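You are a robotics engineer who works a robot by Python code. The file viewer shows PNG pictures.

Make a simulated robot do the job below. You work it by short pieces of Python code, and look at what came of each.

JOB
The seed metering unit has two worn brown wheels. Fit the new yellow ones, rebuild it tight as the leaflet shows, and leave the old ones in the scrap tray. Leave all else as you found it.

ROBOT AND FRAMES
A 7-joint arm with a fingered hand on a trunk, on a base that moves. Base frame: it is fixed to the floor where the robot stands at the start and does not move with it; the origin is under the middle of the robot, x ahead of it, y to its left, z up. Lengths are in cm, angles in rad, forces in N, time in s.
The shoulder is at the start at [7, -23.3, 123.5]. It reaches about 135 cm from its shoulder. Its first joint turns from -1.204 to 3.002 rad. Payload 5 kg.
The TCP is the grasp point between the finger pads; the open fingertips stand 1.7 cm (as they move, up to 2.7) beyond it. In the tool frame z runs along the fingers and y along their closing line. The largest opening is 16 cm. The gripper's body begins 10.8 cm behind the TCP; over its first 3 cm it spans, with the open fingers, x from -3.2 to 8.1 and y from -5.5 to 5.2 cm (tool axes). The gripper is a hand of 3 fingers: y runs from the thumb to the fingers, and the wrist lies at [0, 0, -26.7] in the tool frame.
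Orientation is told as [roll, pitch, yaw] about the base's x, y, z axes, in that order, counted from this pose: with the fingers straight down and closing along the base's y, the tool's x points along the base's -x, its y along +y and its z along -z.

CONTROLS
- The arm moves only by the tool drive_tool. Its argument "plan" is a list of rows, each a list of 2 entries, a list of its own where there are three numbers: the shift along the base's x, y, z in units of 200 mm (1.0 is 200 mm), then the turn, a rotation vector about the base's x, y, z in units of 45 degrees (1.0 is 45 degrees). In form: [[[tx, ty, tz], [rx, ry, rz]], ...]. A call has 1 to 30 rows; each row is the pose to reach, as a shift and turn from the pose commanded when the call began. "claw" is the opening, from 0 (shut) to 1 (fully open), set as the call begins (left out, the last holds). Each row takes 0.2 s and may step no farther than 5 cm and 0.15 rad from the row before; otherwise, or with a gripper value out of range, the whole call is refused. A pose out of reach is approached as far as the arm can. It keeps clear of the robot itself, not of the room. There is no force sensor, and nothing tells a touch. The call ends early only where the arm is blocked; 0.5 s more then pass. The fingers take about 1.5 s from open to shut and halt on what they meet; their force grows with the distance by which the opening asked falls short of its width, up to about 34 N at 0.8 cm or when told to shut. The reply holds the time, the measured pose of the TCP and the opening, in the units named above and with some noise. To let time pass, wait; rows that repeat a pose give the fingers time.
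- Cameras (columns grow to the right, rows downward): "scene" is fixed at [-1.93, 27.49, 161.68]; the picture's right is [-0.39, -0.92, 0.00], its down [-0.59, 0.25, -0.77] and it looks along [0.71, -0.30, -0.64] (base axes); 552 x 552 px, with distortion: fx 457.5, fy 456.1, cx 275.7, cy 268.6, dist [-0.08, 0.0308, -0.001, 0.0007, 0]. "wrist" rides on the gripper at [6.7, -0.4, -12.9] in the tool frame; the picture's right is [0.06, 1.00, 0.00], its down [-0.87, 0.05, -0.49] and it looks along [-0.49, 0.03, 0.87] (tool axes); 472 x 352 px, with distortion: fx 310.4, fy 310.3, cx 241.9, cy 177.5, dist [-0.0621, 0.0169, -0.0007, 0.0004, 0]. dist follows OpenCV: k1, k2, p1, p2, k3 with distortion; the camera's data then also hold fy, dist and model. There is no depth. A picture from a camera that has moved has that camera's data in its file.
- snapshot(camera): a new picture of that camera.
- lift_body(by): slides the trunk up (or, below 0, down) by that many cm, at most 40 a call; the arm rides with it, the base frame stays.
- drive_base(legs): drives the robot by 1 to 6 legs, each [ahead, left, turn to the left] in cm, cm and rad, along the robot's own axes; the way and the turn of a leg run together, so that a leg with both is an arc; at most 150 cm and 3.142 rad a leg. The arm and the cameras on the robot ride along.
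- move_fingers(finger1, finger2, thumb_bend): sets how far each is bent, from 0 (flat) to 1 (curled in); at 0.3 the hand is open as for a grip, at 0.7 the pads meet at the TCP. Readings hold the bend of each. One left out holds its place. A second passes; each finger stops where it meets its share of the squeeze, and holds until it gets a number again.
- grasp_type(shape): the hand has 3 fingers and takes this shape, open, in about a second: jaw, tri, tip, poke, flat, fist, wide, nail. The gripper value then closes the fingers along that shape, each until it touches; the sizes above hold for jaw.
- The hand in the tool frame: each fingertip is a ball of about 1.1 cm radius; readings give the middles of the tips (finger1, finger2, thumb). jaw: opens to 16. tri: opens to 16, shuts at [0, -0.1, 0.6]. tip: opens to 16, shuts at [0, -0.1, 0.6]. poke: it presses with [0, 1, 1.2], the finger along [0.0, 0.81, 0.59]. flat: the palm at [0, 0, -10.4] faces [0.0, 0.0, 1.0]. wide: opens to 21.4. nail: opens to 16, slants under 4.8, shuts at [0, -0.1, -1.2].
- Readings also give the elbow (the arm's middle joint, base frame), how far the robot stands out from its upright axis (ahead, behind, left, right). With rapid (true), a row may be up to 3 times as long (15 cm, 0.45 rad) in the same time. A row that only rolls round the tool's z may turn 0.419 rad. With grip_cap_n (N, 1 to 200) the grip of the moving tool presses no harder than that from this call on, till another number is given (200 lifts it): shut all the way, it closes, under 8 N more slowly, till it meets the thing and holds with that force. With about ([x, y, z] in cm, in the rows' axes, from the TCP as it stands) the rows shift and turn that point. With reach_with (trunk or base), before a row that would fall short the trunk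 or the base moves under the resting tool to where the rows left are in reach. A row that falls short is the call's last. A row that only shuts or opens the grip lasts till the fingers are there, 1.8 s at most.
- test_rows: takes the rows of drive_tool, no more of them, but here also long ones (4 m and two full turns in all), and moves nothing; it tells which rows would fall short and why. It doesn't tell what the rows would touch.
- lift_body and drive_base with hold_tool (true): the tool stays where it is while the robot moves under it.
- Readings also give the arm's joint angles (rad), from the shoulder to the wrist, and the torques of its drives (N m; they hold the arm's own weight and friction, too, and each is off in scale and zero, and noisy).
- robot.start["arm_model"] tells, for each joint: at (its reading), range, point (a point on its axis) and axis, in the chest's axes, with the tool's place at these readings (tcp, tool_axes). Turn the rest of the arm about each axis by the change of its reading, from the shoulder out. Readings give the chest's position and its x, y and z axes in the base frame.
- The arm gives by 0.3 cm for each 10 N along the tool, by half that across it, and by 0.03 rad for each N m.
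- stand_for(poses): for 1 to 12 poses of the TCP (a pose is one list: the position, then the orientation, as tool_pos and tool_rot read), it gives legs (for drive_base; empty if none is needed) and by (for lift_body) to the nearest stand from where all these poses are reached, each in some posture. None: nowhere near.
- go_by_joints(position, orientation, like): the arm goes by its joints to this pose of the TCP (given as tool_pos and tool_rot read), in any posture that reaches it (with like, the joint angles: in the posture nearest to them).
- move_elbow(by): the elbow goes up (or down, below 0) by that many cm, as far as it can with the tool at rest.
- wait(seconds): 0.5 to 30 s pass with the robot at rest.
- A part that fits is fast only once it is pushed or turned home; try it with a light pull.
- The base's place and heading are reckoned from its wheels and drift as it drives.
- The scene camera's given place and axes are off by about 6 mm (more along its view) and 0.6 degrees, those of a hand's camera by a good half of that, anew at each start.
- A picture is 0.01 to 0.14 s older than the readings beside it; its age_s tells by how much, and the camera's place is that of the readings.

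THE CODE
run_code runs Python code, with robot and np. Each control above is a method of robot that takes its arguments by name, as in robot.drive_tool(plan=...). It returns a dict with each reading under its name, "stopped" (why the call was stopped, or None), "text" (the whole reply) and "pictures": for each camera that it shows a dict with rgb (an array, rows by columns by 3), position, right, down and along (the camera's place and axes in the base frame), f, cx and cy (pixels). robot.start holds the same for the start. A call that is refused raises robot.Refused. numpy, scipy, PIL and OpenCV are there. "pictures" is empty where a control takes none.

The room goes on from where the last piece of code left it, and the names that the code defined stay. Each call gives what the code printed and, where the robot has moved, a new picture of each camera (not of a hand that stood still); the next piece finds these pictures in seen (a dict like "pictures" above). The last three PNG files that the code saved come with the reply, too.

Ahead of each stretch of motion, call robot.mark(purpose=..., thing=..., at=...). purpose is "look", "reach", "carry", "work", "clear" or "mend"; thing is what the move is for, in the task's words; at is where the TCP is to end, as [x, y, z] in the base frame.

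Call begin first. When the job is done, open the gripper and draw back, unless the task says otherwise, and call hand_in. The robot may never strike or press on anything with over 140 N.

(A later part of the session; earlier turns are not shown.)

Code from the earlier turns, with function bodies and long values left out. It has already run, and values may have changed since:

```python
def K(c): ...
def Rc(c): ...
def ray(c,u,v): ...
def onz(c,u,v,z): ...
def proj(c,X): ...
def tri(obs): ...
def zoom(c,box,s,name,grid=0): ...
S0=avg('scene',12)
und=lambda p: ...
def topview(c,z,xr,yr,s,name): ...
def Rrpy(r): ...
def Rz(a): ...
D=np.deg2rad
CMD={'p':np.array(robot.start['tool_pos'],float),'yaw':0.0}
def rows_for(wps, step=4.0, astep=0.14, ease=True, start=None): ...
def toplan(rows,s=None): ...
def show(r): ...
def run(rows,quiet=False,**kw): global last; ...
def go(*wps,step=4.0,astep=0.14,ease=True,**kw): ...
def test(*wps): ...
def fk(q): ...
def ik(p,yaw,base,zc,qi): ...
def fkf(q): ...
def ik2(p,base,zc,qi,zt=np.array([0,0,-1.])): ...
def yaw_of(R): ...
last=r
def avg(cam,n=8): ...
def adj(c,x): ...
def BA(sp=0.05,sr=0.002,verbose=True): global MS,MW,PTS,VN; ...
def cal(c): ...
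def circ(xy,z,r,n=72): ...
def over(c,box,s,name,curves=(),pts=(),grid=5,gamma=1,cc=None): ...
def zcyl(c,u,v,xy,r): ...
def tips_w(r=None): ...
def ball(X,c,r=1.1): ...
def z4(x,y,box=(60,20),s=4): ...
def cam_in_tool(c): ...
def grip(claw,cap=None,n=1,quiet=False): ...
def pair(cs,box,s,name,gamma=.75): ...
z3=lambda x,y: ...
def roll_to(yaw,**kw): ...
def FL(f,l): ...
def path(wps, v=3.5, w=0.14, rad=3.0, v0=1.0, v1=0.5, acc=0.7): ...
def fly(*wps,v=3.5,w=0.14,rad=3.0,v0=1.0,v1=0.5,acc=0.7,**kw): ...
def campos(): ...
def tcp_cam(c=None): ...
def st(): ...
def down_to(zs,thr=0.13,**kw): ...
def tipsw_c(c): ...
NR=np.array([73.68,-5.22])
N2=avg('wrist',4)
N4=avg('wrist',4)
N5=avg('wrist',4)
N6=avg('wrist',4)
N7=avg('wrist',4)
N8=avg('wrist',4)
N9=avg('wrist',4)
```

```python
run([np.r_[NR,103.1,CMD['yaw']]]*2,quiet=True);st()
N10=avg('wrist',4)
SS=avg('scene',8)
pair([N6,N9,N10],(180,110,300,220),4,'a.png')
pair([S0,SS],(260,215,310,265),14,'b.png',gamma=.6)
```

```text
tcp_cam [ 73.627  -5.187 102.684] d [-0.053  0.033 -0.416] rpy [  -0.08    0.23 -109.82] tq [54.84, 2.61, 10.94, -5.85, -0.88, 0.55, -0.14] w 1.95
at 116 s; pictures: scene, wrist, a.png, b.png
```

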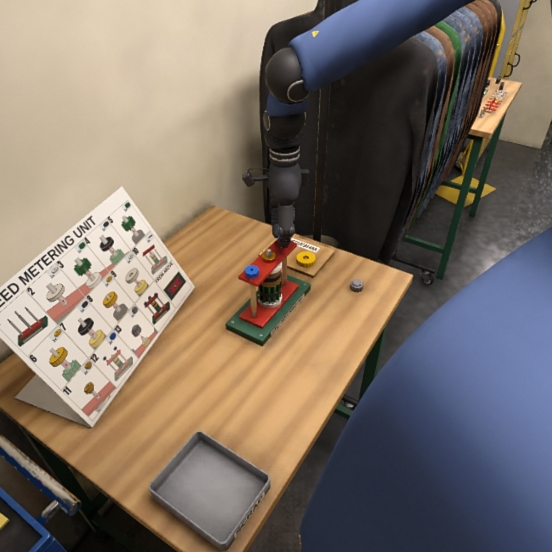

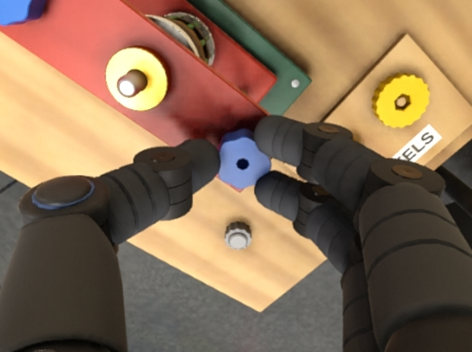

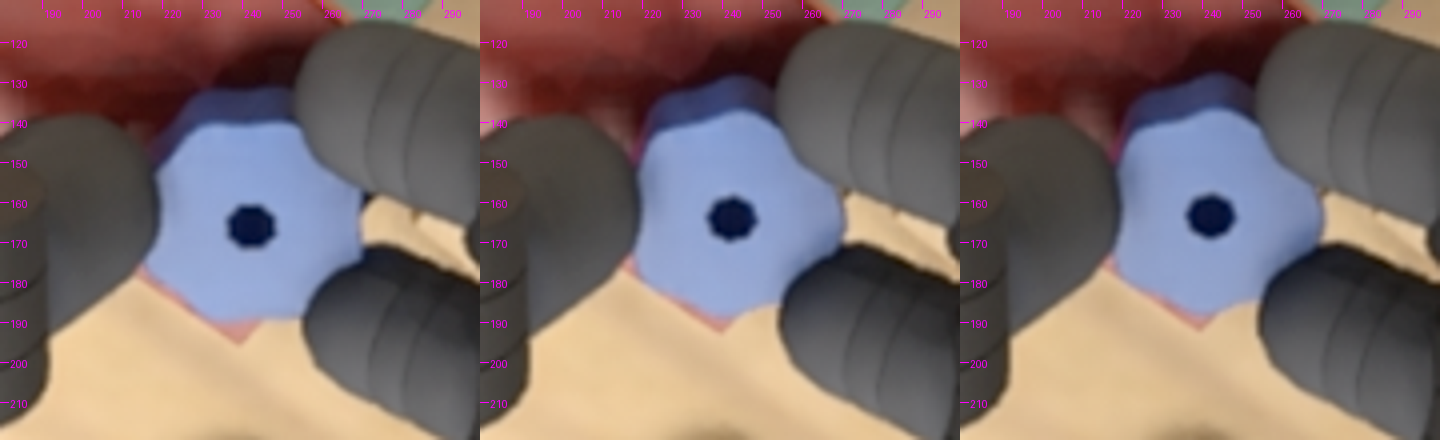

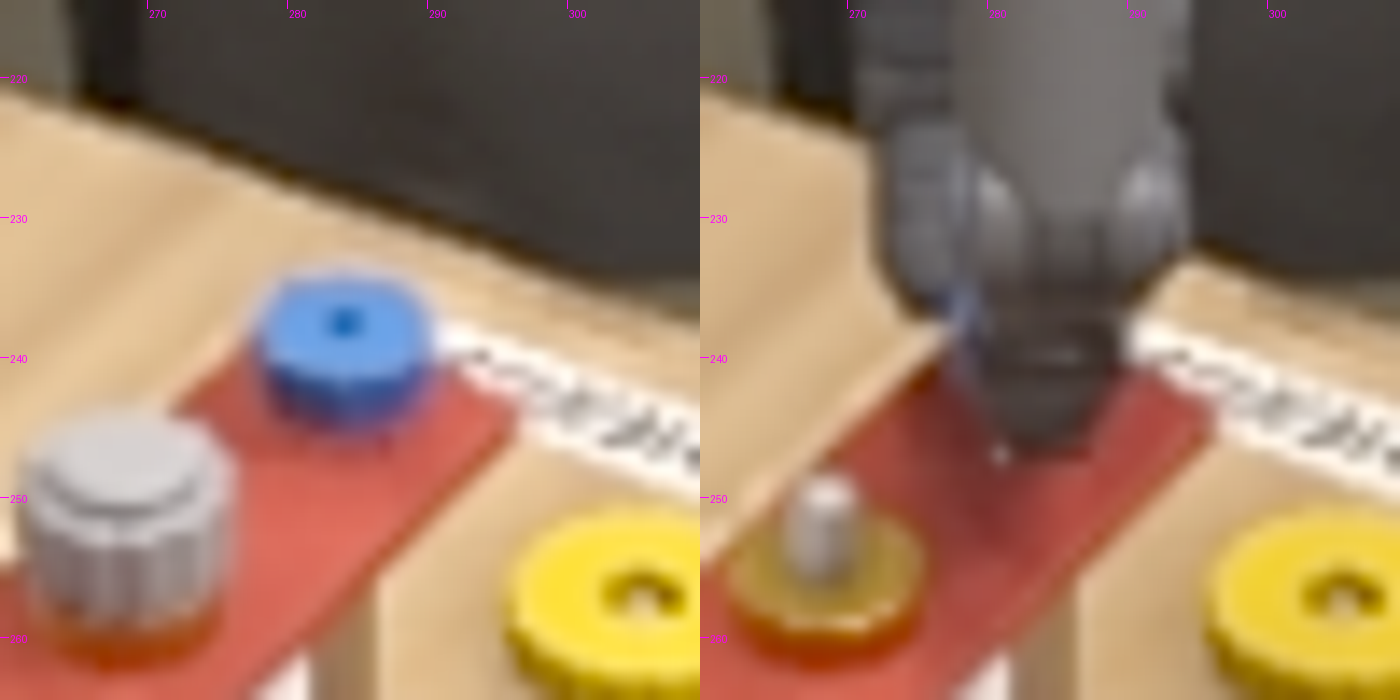

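```python
run([np.r_[NR,102.55,CMD['yaw']]]*3,claw=0.23,quiet=True)
roll_to(-80,quiet=True)
grip(0.0,quiet=True);st()
N11=avg('wrist',4)
go((*NR,102.85,85),astep=0.148,quiet=True);st()
go((*NR,103.0,250),astep=0.148,quiet=True);st()
N12=avg('wrist',4)
pair([N2,N5,N8,N11],(225,148,260,180),10,'a.png',gamma=.5)
pair([N11,N12],(180,110,300,220),6,'b.png')
```

```text
tcp_cam [ 73.734  -5.247 102.555] d [ 0.054 -0.027  0.005] rpy [ -0.15  -0.12 -79.88] tq [49.45, 0.19, 11.44, -3.14, 0.09, 0.56, -0.16] w 2.29
   tcp_cam [ 73.691  -5.101 102.637] d [ 0.011  0.119 -0.213] rpy [-0.05  0.03 85.06] tq [50.82, -1.84, 13.86, -4.73, 2.68, 1.33, 0.17] w 1.99
   tcp_cam [ 73.683  -5.183 102.812] d [ 0.003  0.037 -0.188] rpy [  -0.19   -0.18 -109.89] tq [52.47, 1.17, 10.85, -7.32, 0.05, -0.25, -0.11] w 1.95
at 132 s; pictures: scene, wrist, a.png, b.png
```

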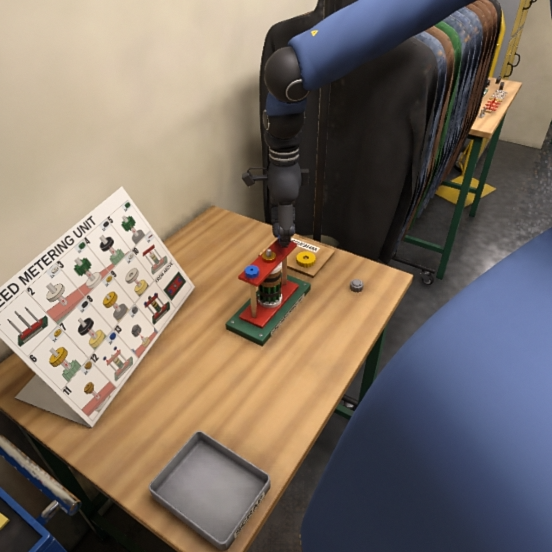

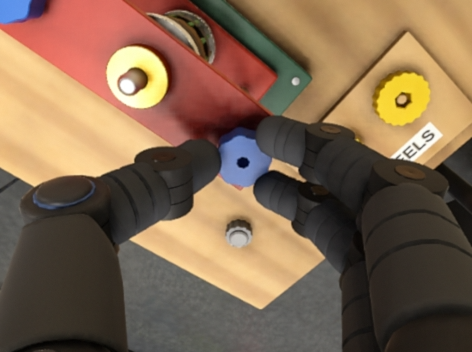

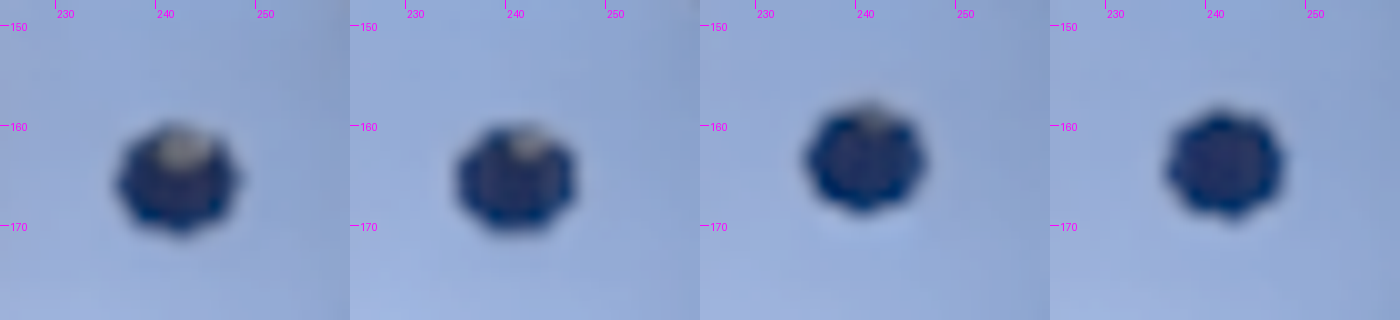

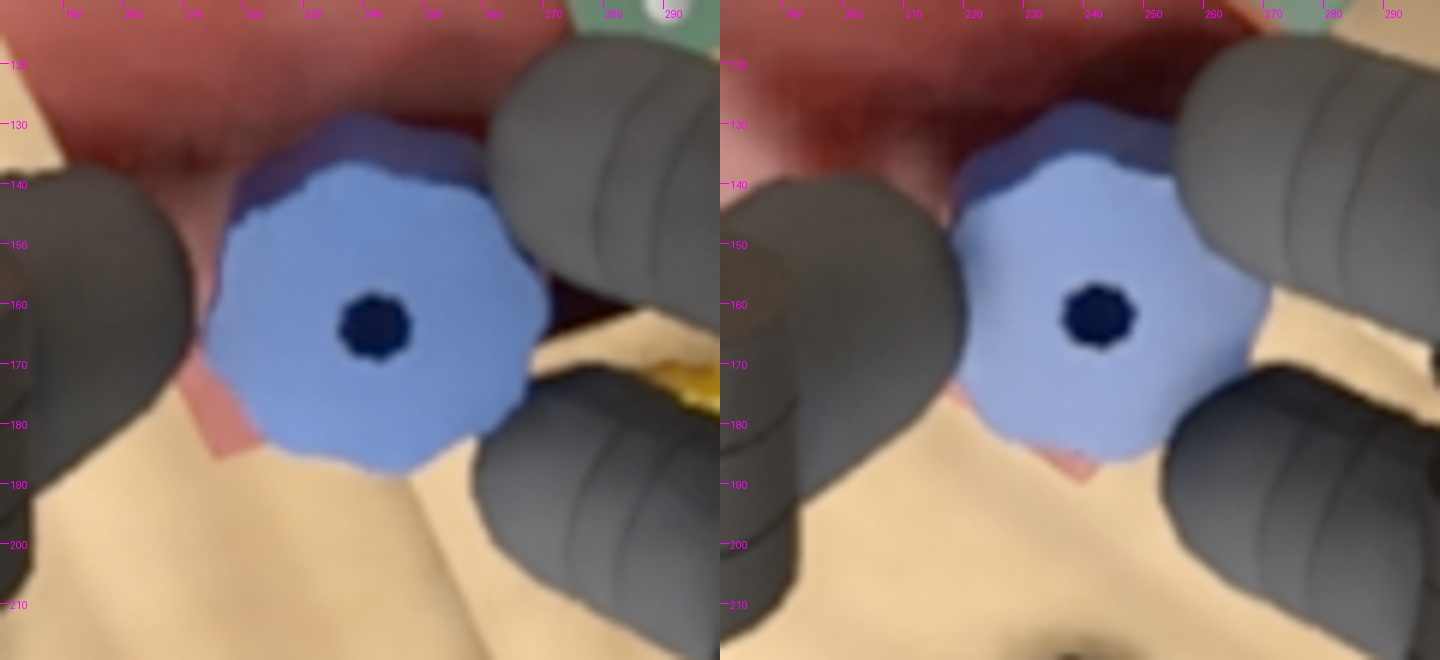

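```python
def stroke_rows(xy,z,y0,y1,w=0.40):
    y0,y1=D(y0),D(y1);sg=np.sign(y1-y0);tot=abs(y1-y0)
    n=int(np.ceil((tot-0.12-0.25-0.2)/w)); a=[0.12,0.37]+list(0.37+(tot-0.57)*np.arange(1,n+1)/n)+[tot]
    return [np.r_[xy,z,y0+sg*t] for t in a]
def rewind(xy,z,y1,claw=0.23):
    y0=np.rad2deg(CMD['yaw'])
    return run([np.r_[xy,z,CMD['yaw']]]*3+stroke_rows(xy,z,y0,y1),claw=claw,quiet=True)
def unscrew(xy,zg,pull=0.3,y0=-80,y1=250,first=False):
    if not first: rewind(xy,zg,y0)
    grip(0.0,quiet=True);p0=st()
    run(stroke_rows(xy,zg+pull,y0,y1),quiet=True);p1=st()
    print('t',last['time'],'rise %.2f'%(p1[2]-p0[2]),last['fingertips'])
    return avg('wrist',3)
N13=unscrew(NR,102.45,pull=0.4)
pair([N12,N13],(180,110,300,220),6,'b.png')
```

```text
tcp_cam [ 73.663  -5.19  102.427] d [-0.017  0.03  -0.023] rpy [ -0.06   0.03 -79.84] tq [50.23, 0.08, 11.96, -3.35, -0.06, 0.23, -0.09] w 2.21
   tcp_cam [ 73.639  -5.174 102.803] d [-0.041  0.046 -0.047] rpy [   0.04   -0.   -109.88] tq [46.89, 2.89, 6.73, -5.67, 0.2, 0.03, -0.13] w 2.11
t 141.8 rise 0.38 [[1.5, 1.56, 0.52], [-1.51, 1.92, 0.62], [-0.02, -2.15, 0.41]]
at 142 s; pictures: scene, wrist, b.png
```

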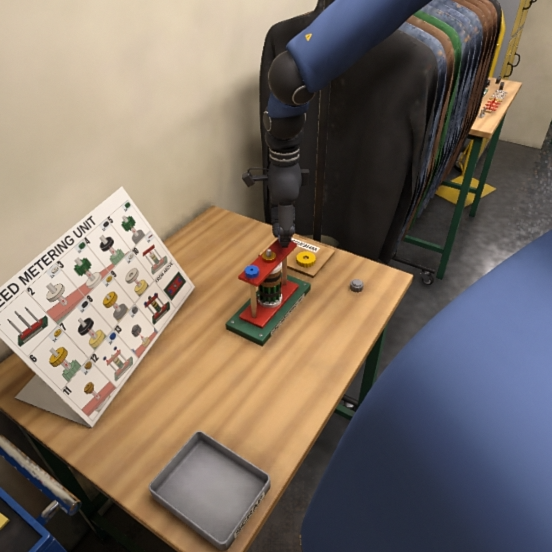

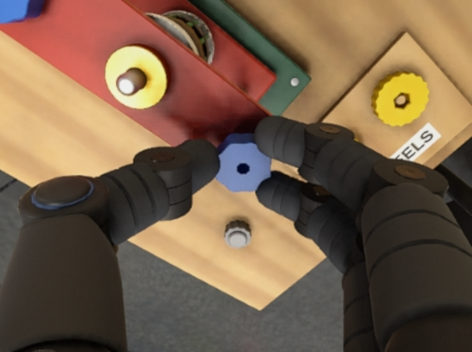

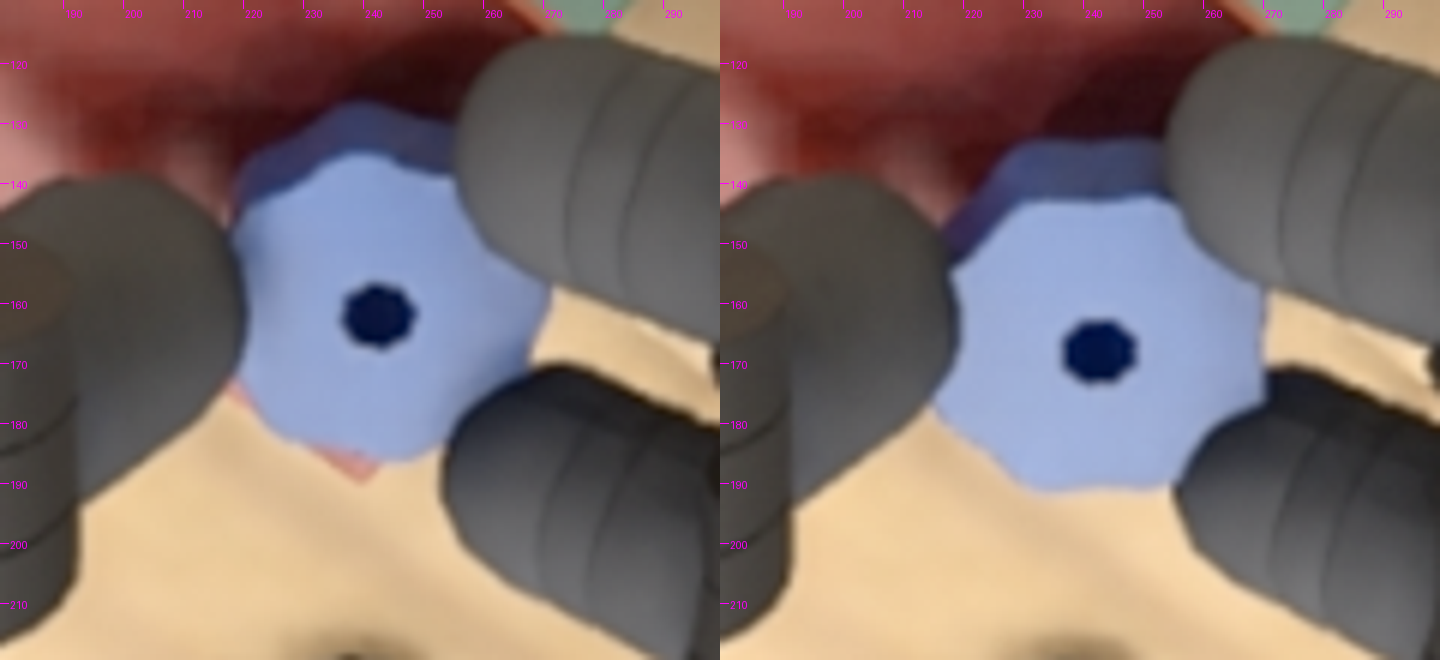

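```python
PN1=FL(42,-47);PN2=FL(42,-36);print(PN1,PN2)
robot.mark(purpose='carry',thing='right blue nut, to the free table top',at=[*PN1,86.75])
r=go((*NR,103.5,250),step=.35,ease=False,quiet=True);p=st()
if p[2]>103.3:
    go((*NR,105.5,250),step=1.0,quiet=True);st()
    N14=avg('wrist',6);SS=avg('scene',8)
    zoom(N14,(160,70,320,230),6,'a.png',10)
    zoom((255*(SS['rgb']/255.)**.7).astype(np.uint8),(250,200,320,270),13,'b.png',5)
```

```text
[ 61.437 -14.088] [55.081 -5.111]
   tcp_cam [ 73.557  -5.072 103.405] d [-0.123  0.148 -0.095] rpy [  -0.09    0.05 -109.93] tq [47.13, 1.7, 6.68, -6.96, 0.12, 0.1, -0.2] w 2.07
   tcp_cam [ 73.597  -5.195 105.574] d [-0.083  0.025  0.074] rpy [  -0.09   -0.03 -109.98] tq [46.98, 0.75, 8.56, -6.9, 0.02, 0.01, -0.08] w 2.07
at 144 s; pictures: scene, wrist, a.png, b.png
```

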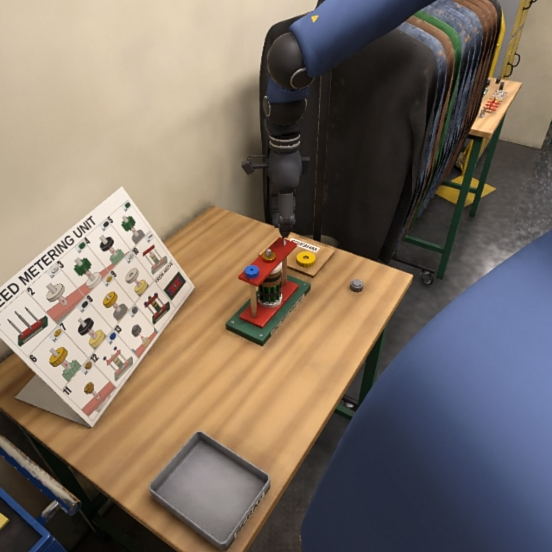

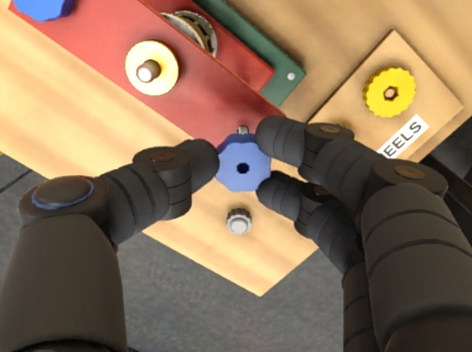

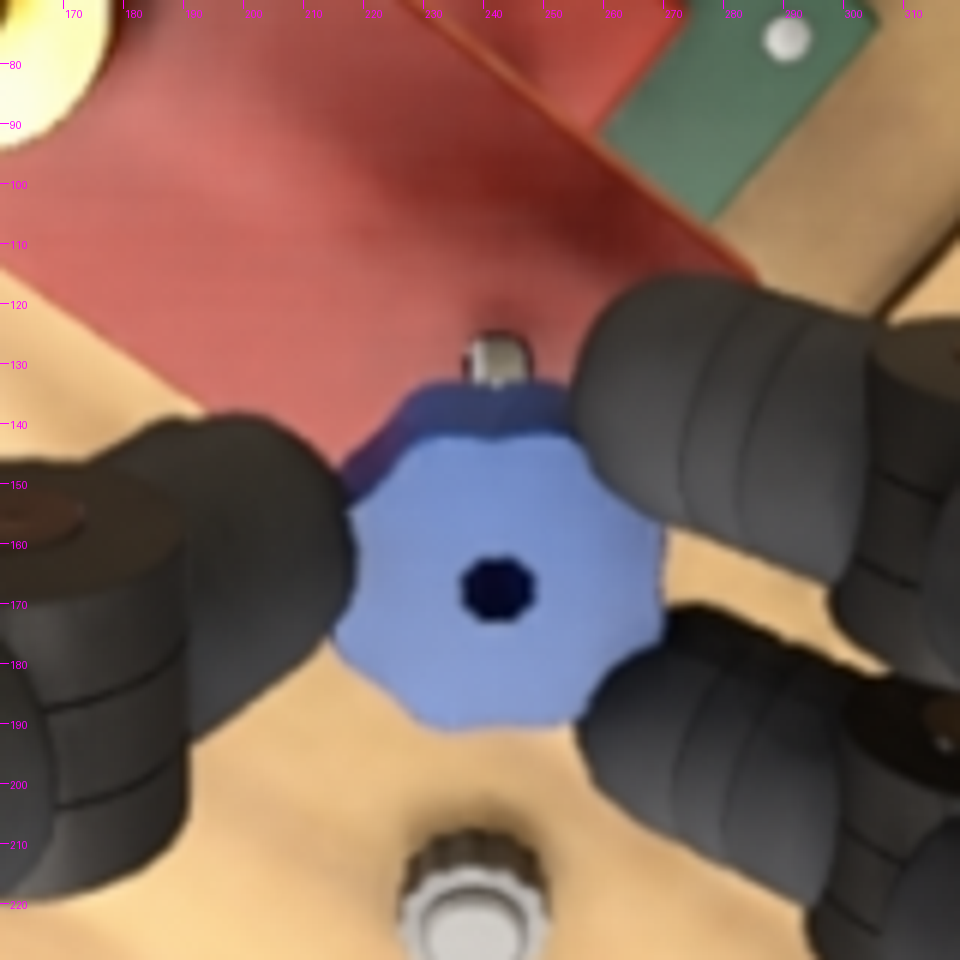

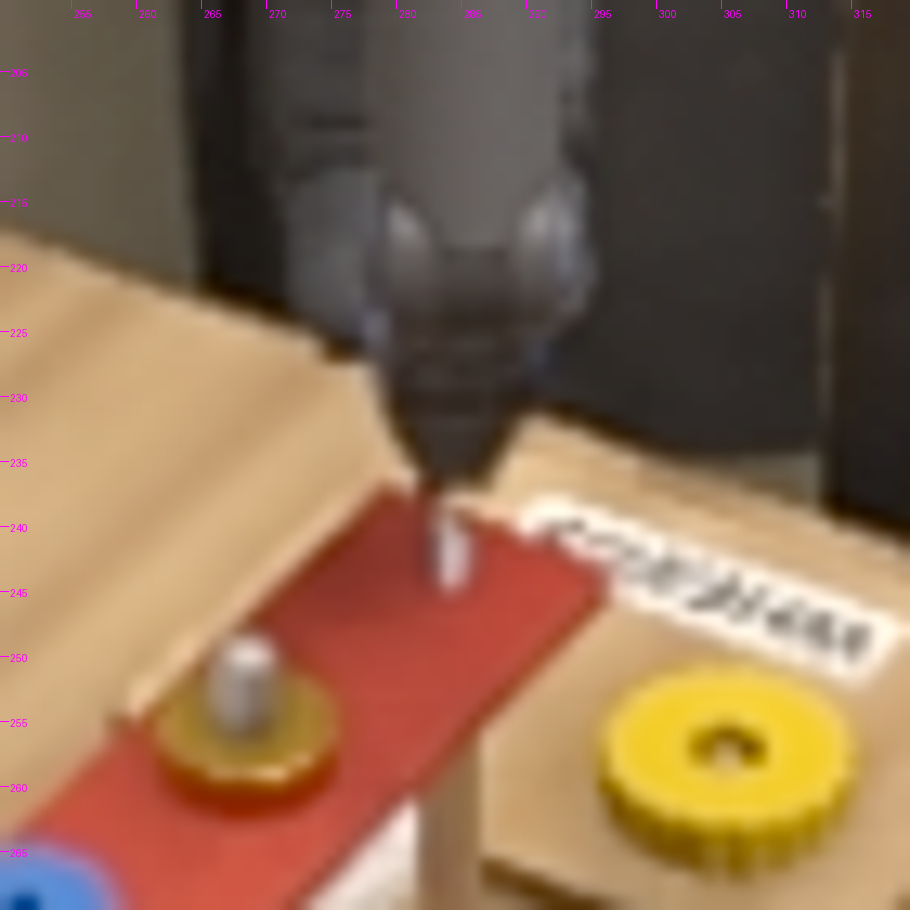

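```python
fly((*PN1,105.5,160),(*PN1,87.1,125),rad=5);st()
P1=avg('wrist',4)
down_to([86.85,86.65],thr=.1)
P2=avg('wrist',4)
pair([P1,P2],(180,110,300,220),6,'a.png')
SS=avg('scene',8)
zoom((255*(SS['rgb']/255.)**.6).astype(np.uint8),(305,270,375,340),13,'b.png',5)
```

```text
t 148.8 pos [61.33, -14.03, 87.05] rot [0.002, -0.001, 2.184] w 2.03 stop None
  cmd [ 61.437 -14.088  87.1  ] 125.0 tips [[1.44, 1.49, 0.56], [-1.52, 1.77, 0.58], [-0.03, -2.35, 0.41]] 
  q [1.838, 0.552, -2.182, 2.121, -1.058, -0.04, -0.696] tq [45.74, -1.5, 10.34, -0.12, -0.1, -0.06, -0.12]
   tcp_cam [ 61.224 -13.802  87.182] d [-0.213  0.287  0.082] rpy [  0.1   -0.17 125.07] tq [45.74, -1.5, 10.34, -0.12, -0.1, -0.06, -0.12] w 2.03
86.85   tcp_cam [ 61.218 -13.949  86.938] d [-0.219  0.14   0.088] rpy [  0.02  -0.14 125.11] tq [44.43, -1.74, 9.06, -0.42, 0.02, -0.05, -0.16] w 2.03
86.65   tcp_cam [ 61.262 -13.936  86.891] d [-0.175  0.153  0.241] rpy [  0.03  -0.17 125.11] tq [43.06, -2.64, 9.51, -1.25, 0.27, -0.2, -0.19] w 1.98
at 150 s; pictures: scene, wrist, a.png, b.png
```

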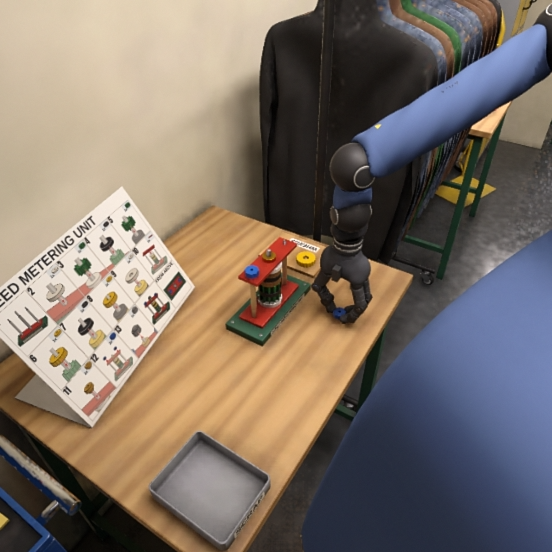

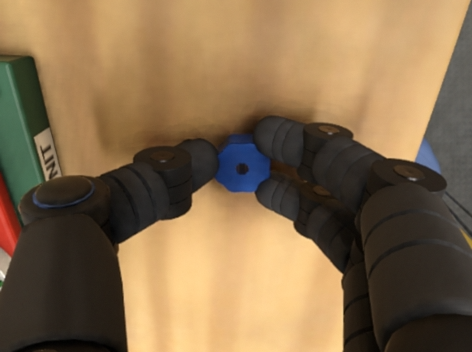

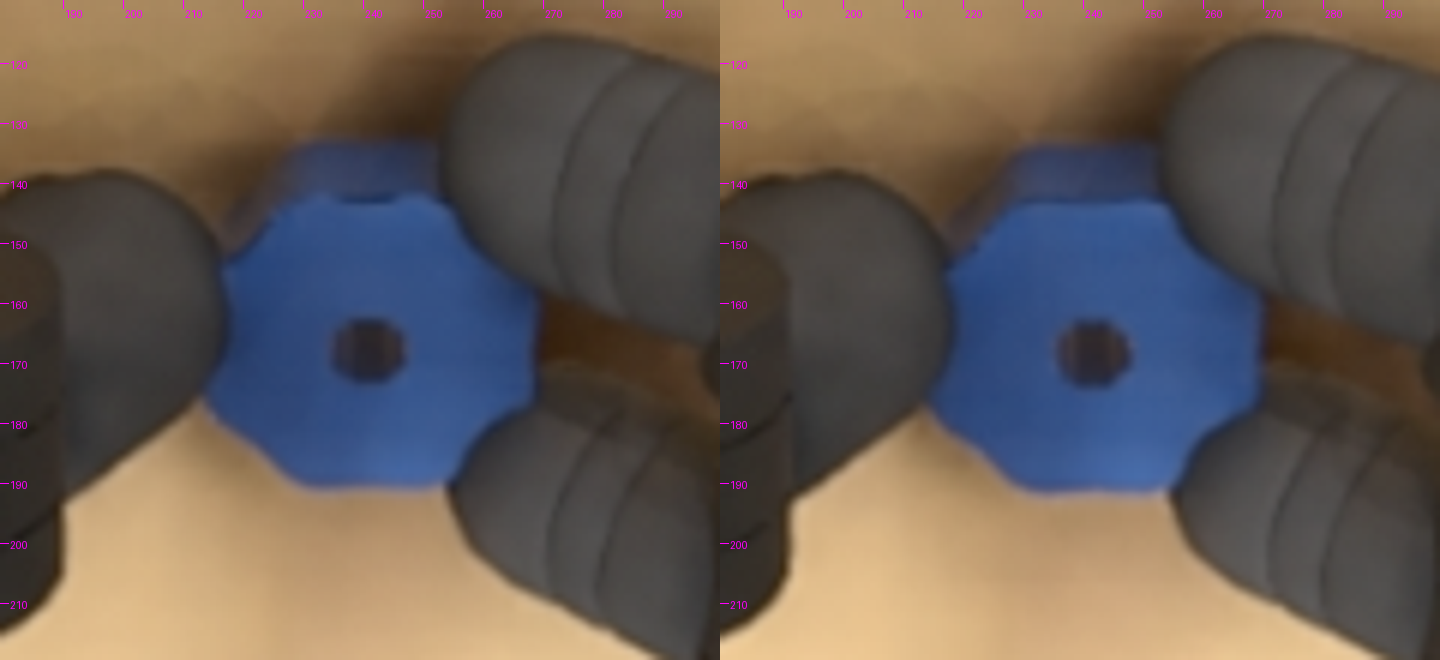

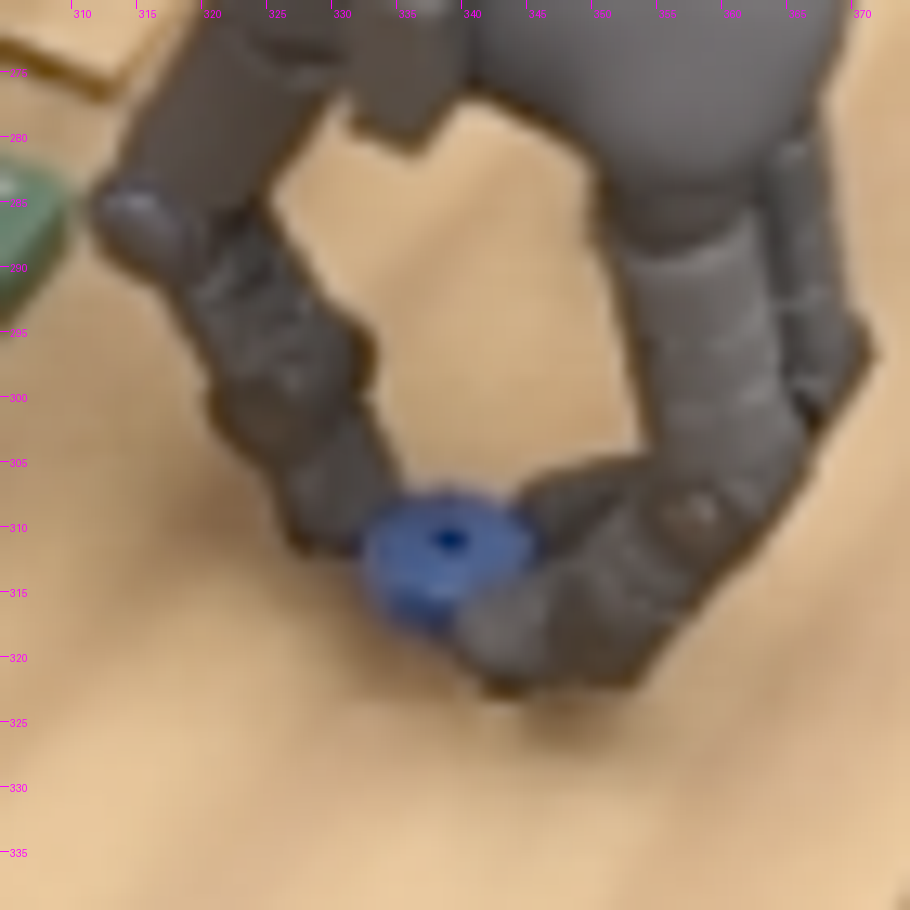

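```python
robot.mark(purpose='clear',thing='right blue nut',at=[*PN1,90])
run([np.r_[PN1,86.85,CMD['yaw']]]*4,claw=0.24,quiet=True)
P3=avg('wrist',4)
NL=np.array([66.14,5.44])
robot.mark(purpose='reach',thing='left blue nut',at=[*NL,102.25])
fly((*PN1,106.5,50),(*NL,106.5,-60),(*NL,103.6,-70),rad=5);st()
L0=avg('wrist',6)
pair([P2,P3],(180,110,300,220),6,'a.png')
over(L0,(140,40,340,240),5,'b.png',[circ(NL,101.15,1.45),circ(NL,101.15,.33)],grid=10,gamma=.8)
```

```text
t 158.1 pos [66.24, 5.45, 103.74] rot [0.004, 0.001, -1.22] w 3.78 stop None
  cmd [ 66.14   5.44 103.6 ] -70.0 tips [[1.5, 2.94, 0.58], [-1.52, 3.01, 0.69], [0.01, -3.17, 0.55]] 
  q [1.943, 0.271, -1.897, 1.929, -1.239, 0.25, 2.862] tq [47.91, 1.8, 10.81, -2.67, 0.22, -0.21, -0.12]
   tcp_cam [ 66.162   5.542 103.621] d [0.022 0.102 0.021] rpy [  0.28  -0.06 -69.91] tq [47.91, 1.8, 10.81, -2.67, 0.22, -0.21, -0.12] w 3.78
at 158 s; pictures: scene, wrist, a.png, b.png
```

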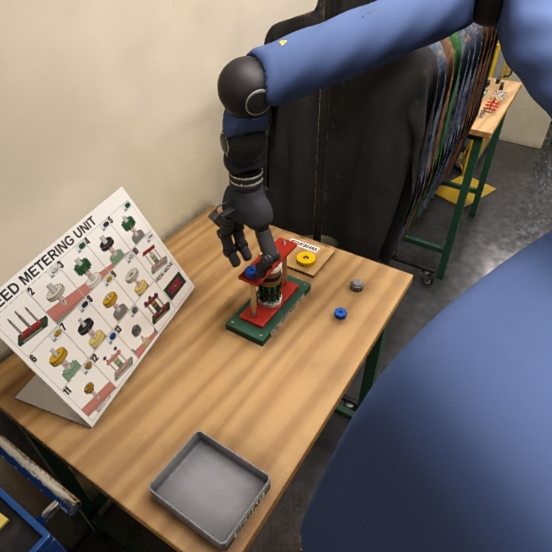

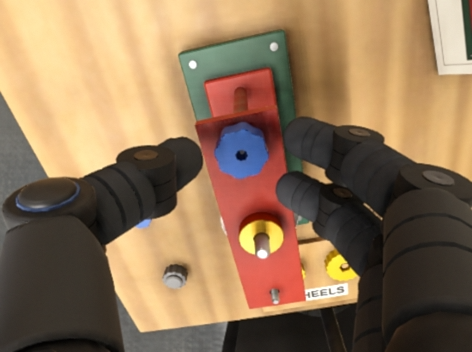

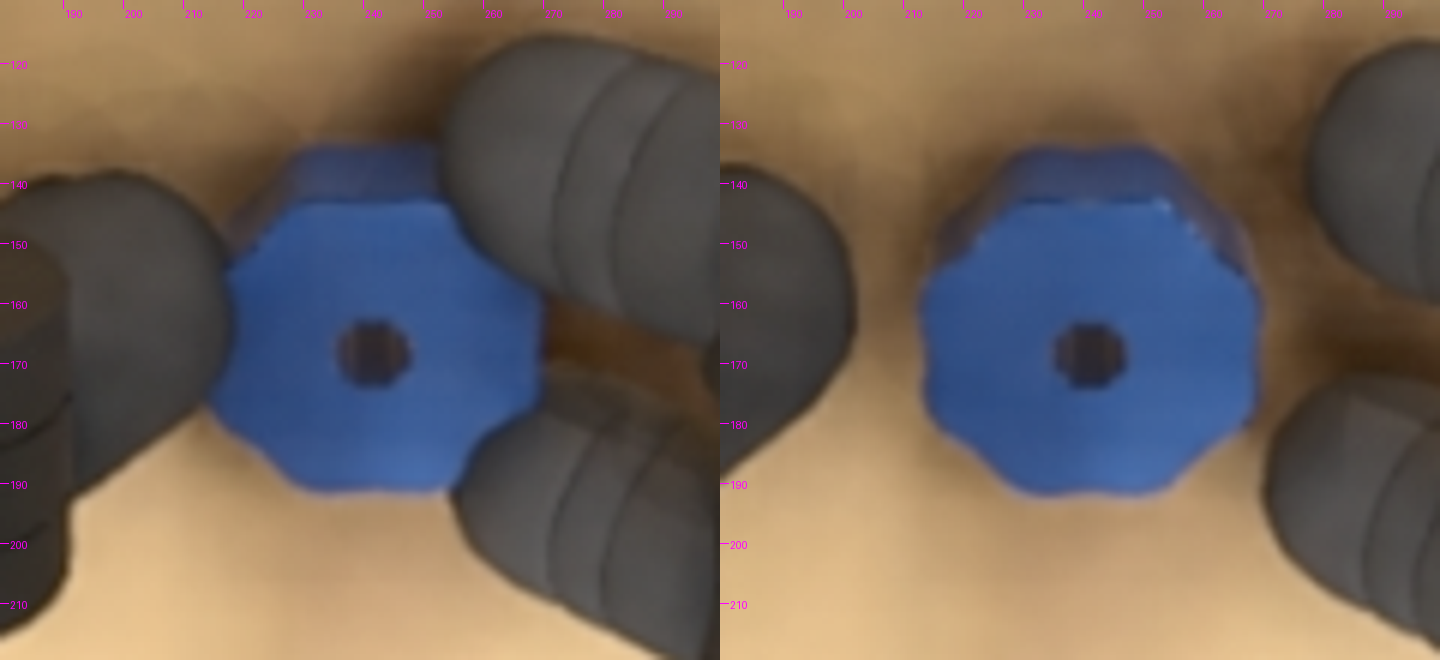

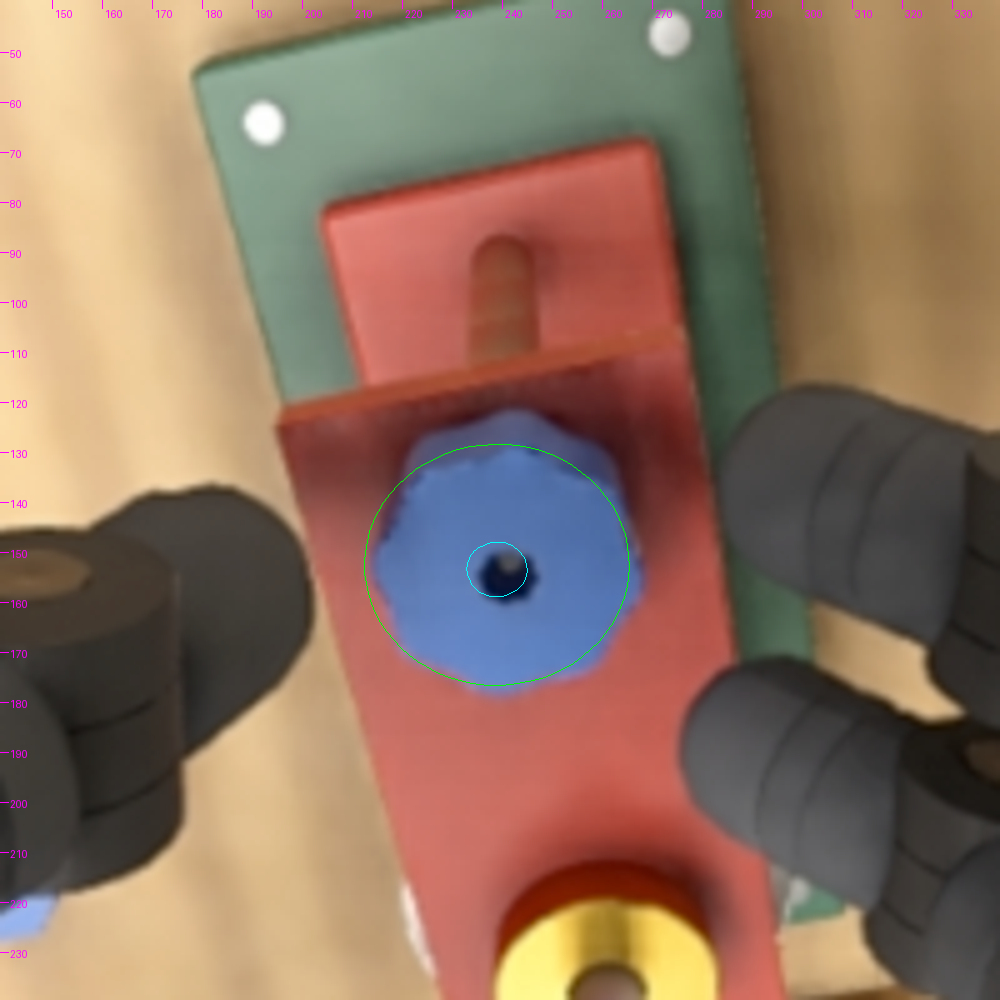

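```python
go((*NL,102.25,-70),step=.7,quiet=True);st()
robot.mark(purpose='work',thing='left blue nut: unscrew',at=[*NL,102.8])
grip(0.0);st()
L1=avg('wrist',3)
run([np.r_[NL,102.28,D(a)] for a in (-66,-59,-51)]+stroke_rows(NL,102.3,-51,260),quiet=True);st()
L2=avg('wrist',3)
pair([L1,L2],(180,110,300,220),6,'a.png');print(last['joint angles'])
```

```text
tcp_cam [ 66.114   5.547 102.29 ] d [-0.026  0.107  0.04 ] rpy [  0.14  -0.06 -69.79] tq [48.46, 3.32, 11.28, -2.83, 0.17, -0.26, -0.15] w 3.78
t 160.8 pos [66.2, 5.57, 102.22] rot [0.004, 0.001, -1.22] w 2.03 stop None
  cmd [ 66.14   5.44 102.25] -70.0 tips [[1.49, 1.66, 0.74], [-1.52, 2.1, 0.63], [-0.03, -2.51, 0.5]] 
  q [1.929, 0.267, -1.915, 1.929, -1.223, 0.23, 2.864] tq [47.69, 2.04, 11.05, -2.86, -0.05, 0.23, -0.18]
   tcp_cam [ 66.122   5.49  102.239] d [-0.018  0.05  -0.011] rpy [  0.2    0.04 -69.87] tq [47.69, 2.04, 11.05, -2.86, -0.05, 0.23, -0.18] w 2.03
   tcp_cam [ 66.109   5.573 102.314] d [-0.031  0.133  0.014] rpy [   0.19    0.17 -100.02] tq [43.79, 6.98, 3.74, -4.17, -2.0, 0.54, -0.04] w 1.89
[2.307, 0.021, -2.429, 1.972, -0.571, 0.403, -2.705]
at 165 s; pictures: scene, wrist, a.png
```

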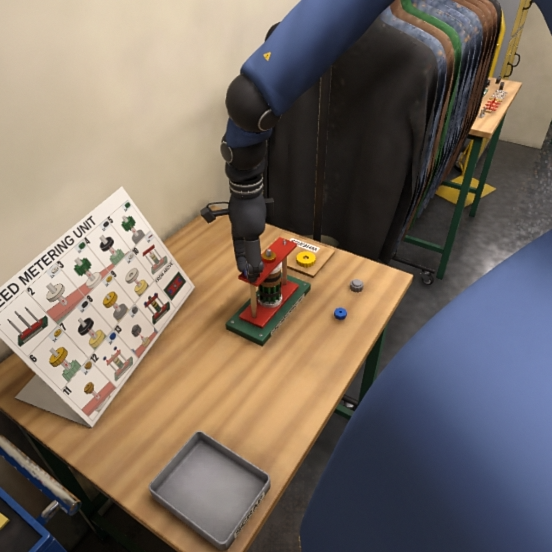

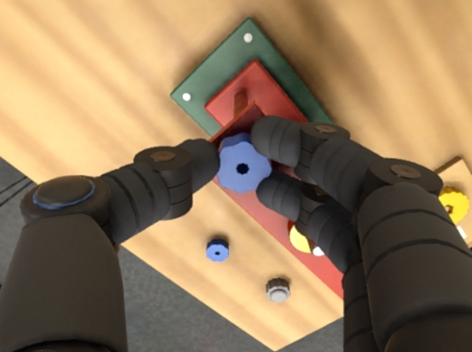

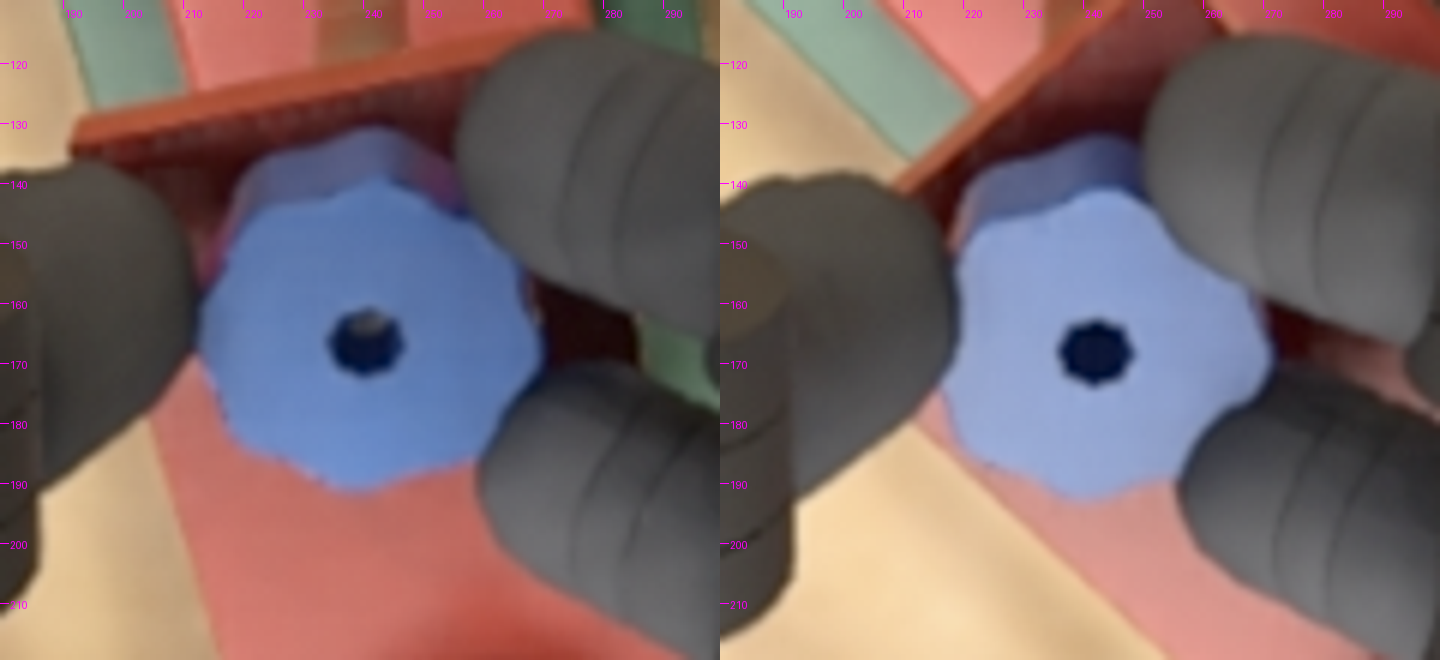

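```python
NL=np.array([66.13,5.49])
Ls=[]
for zg,pull in ((102.3,.15),(102.35,.2),(102.4,.35)):
    Ls.append(unscrew(NL,zg,pull=pull,y0=-70,y1=260)); print(last['joint angles'],last['stopped'])
pair(Ls,(180,110,300,220),4,'a.png')
```

```text
tcp_cam [ 66.063   5.421 102.256] d [-0.067 -0.069 -0.044] rpy [  0.04  -0.03 -69.88] tq [48.47, 1.81, 11.58, -2.73, -0.03, 0.39, 0.06] w 2.2
   tcp_cam [ 65.96    5.488 102.4  ] d [-0.17  -0.002 -0.05 ] rpy [ -0.16   0.19 -99.88] tq [44.66, 5.69, 7.14, -4.8, 0.76, 1.34, 0.06] w 2.05
t 175.7 rise 0.14 [[1.49, 1.53, 0.63], [-1.46, 1.82, 0.53], [0.08, -2.27, 0.33]]
[2.288, 0.044, -2.4, 1.97, -0.614, 0.403, -2.724] None
   tcp_cam [ 66.179   5.583 102.419] d [0.049 0.093 0.069] rpy [  0.05   0.02 -69.89] tq [47.89, 2.15, 11.8, -2.29, 0.16, 0.19, 0.01] w 2.28
   tcp_cam [ 66.096   5.518 102.517] d [-0.034  0.028 -0.033] rpy [  0.02   0.05 -99.69] tq [45.12, 7.41, 6.38, -4.43, -0.33, 1.04, 0.02] w 2.04
t 186.4 rise 0.10 [[1.52, 1.47, 0.61], [-1.53, 1.9, 0.66], [-0.03, -2.22, 0.44]]
[2.3, 0.035, -2.409, 1.972, -0.6, 0.408, -2.719] None
   tcp_cam [ 65.899   5.37  102.427] d [-0.231 -0.12   0.027] rpy [ -0.14   0.2  -69.83] tq [49.01, 2.62, 11.84, -3.4, -0.09, 0.0, -0.14] w 2.16
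   tcp_cam [ 65.988   5.619 102.455] d [-0.142  0.129 -0.295] rpy [  -0.14    0.05 -100.21] tq [48.63, 8.45, 5.52, -5.96, -0.89, 0.73, -0.14] w 1.95
t 196.3 rise 0.03 [[1.46, 1.55, 0.52], [-1.52, 2.14, 0.56], [0.04, -2.1, 0.31]]
[2.292, 0.042, -2.4, 1.972, -0.613, 0.407, -2.716] None
at 196 s; pictures: scene, wrist, a.png
```

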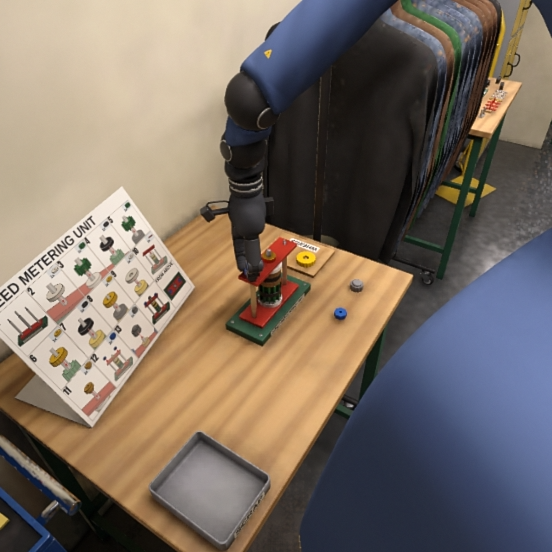

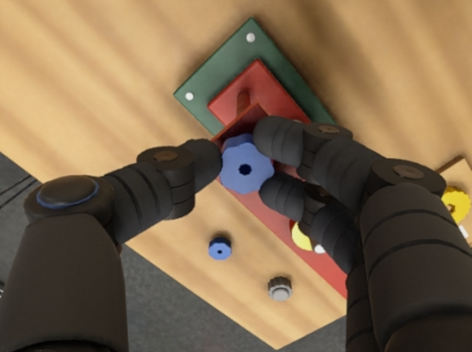

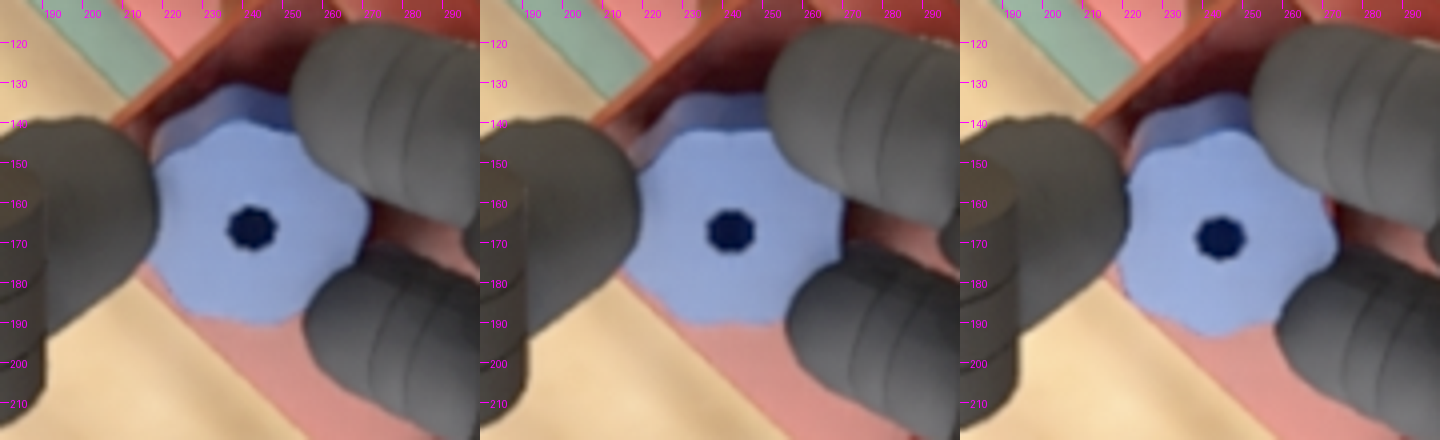

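```python
L5=unscrew(NL,102.45,pull=.4,y0=-70,y1=260)
p=tcp_cam()[0]
if p[2]>102.7:
    robot.mark(purpose='carry',thing='left blue nut, to the free table top',at=[*PN2,86.85])
    go((*NL,103.4,260),step=.3,ease=False,quiet=True);p=st()
    if p[2]>103.2:
        go((*NL,105.8,260),step=1.0,quiet=True);st()
L6=avg('wrist',6)
pair([L5,L6],(160,70,320,230),5,'a.png')
```

```text
tcp_cam [ 66.143   5.452 102.513] d [ 0.013 -0.038  0.063] rpy [  0.01  -0.   -69.96] tq [49.53, 1.88, 11.12, -2.73, 0.05, 0.21, -0.03] w 1.87
   tcp_cam [ 66.069   5.462 102.908] d [-0.061 -0.028  0.058] rpy [ -0.17  -0.15 -99.76] tq [41.49, 6.93, 6.46, -5.49, 1.02, 0.43, -0.06] w 1.96
t 206.1 rise 0.40 [[1.47, 1.42, 0.54], [-1.54, 1.81, 0.71], [-0.1, -2.29, 0.29]]
   tcp_cam [ 66.027   5.605 103.394] d [-0.103  0.115 -0.006] rpy [  -0.27   -0.12 -100.  ] tq [44.42, 7.03, 5.79, -6.09, 0.12, 0.04, -0.04] w 1.96
   tcp_cam [ 65.929   5.599 105.843] d [-0.201  0.109  0.043] rpy [ -0.17   0.06 -99.9 ] tq [41.72, 5.52, 5.86, -6.04, -0.01, 0.11, -0.12] w 1.96
at 208 s; pictures: scene, wrist, a.png
```

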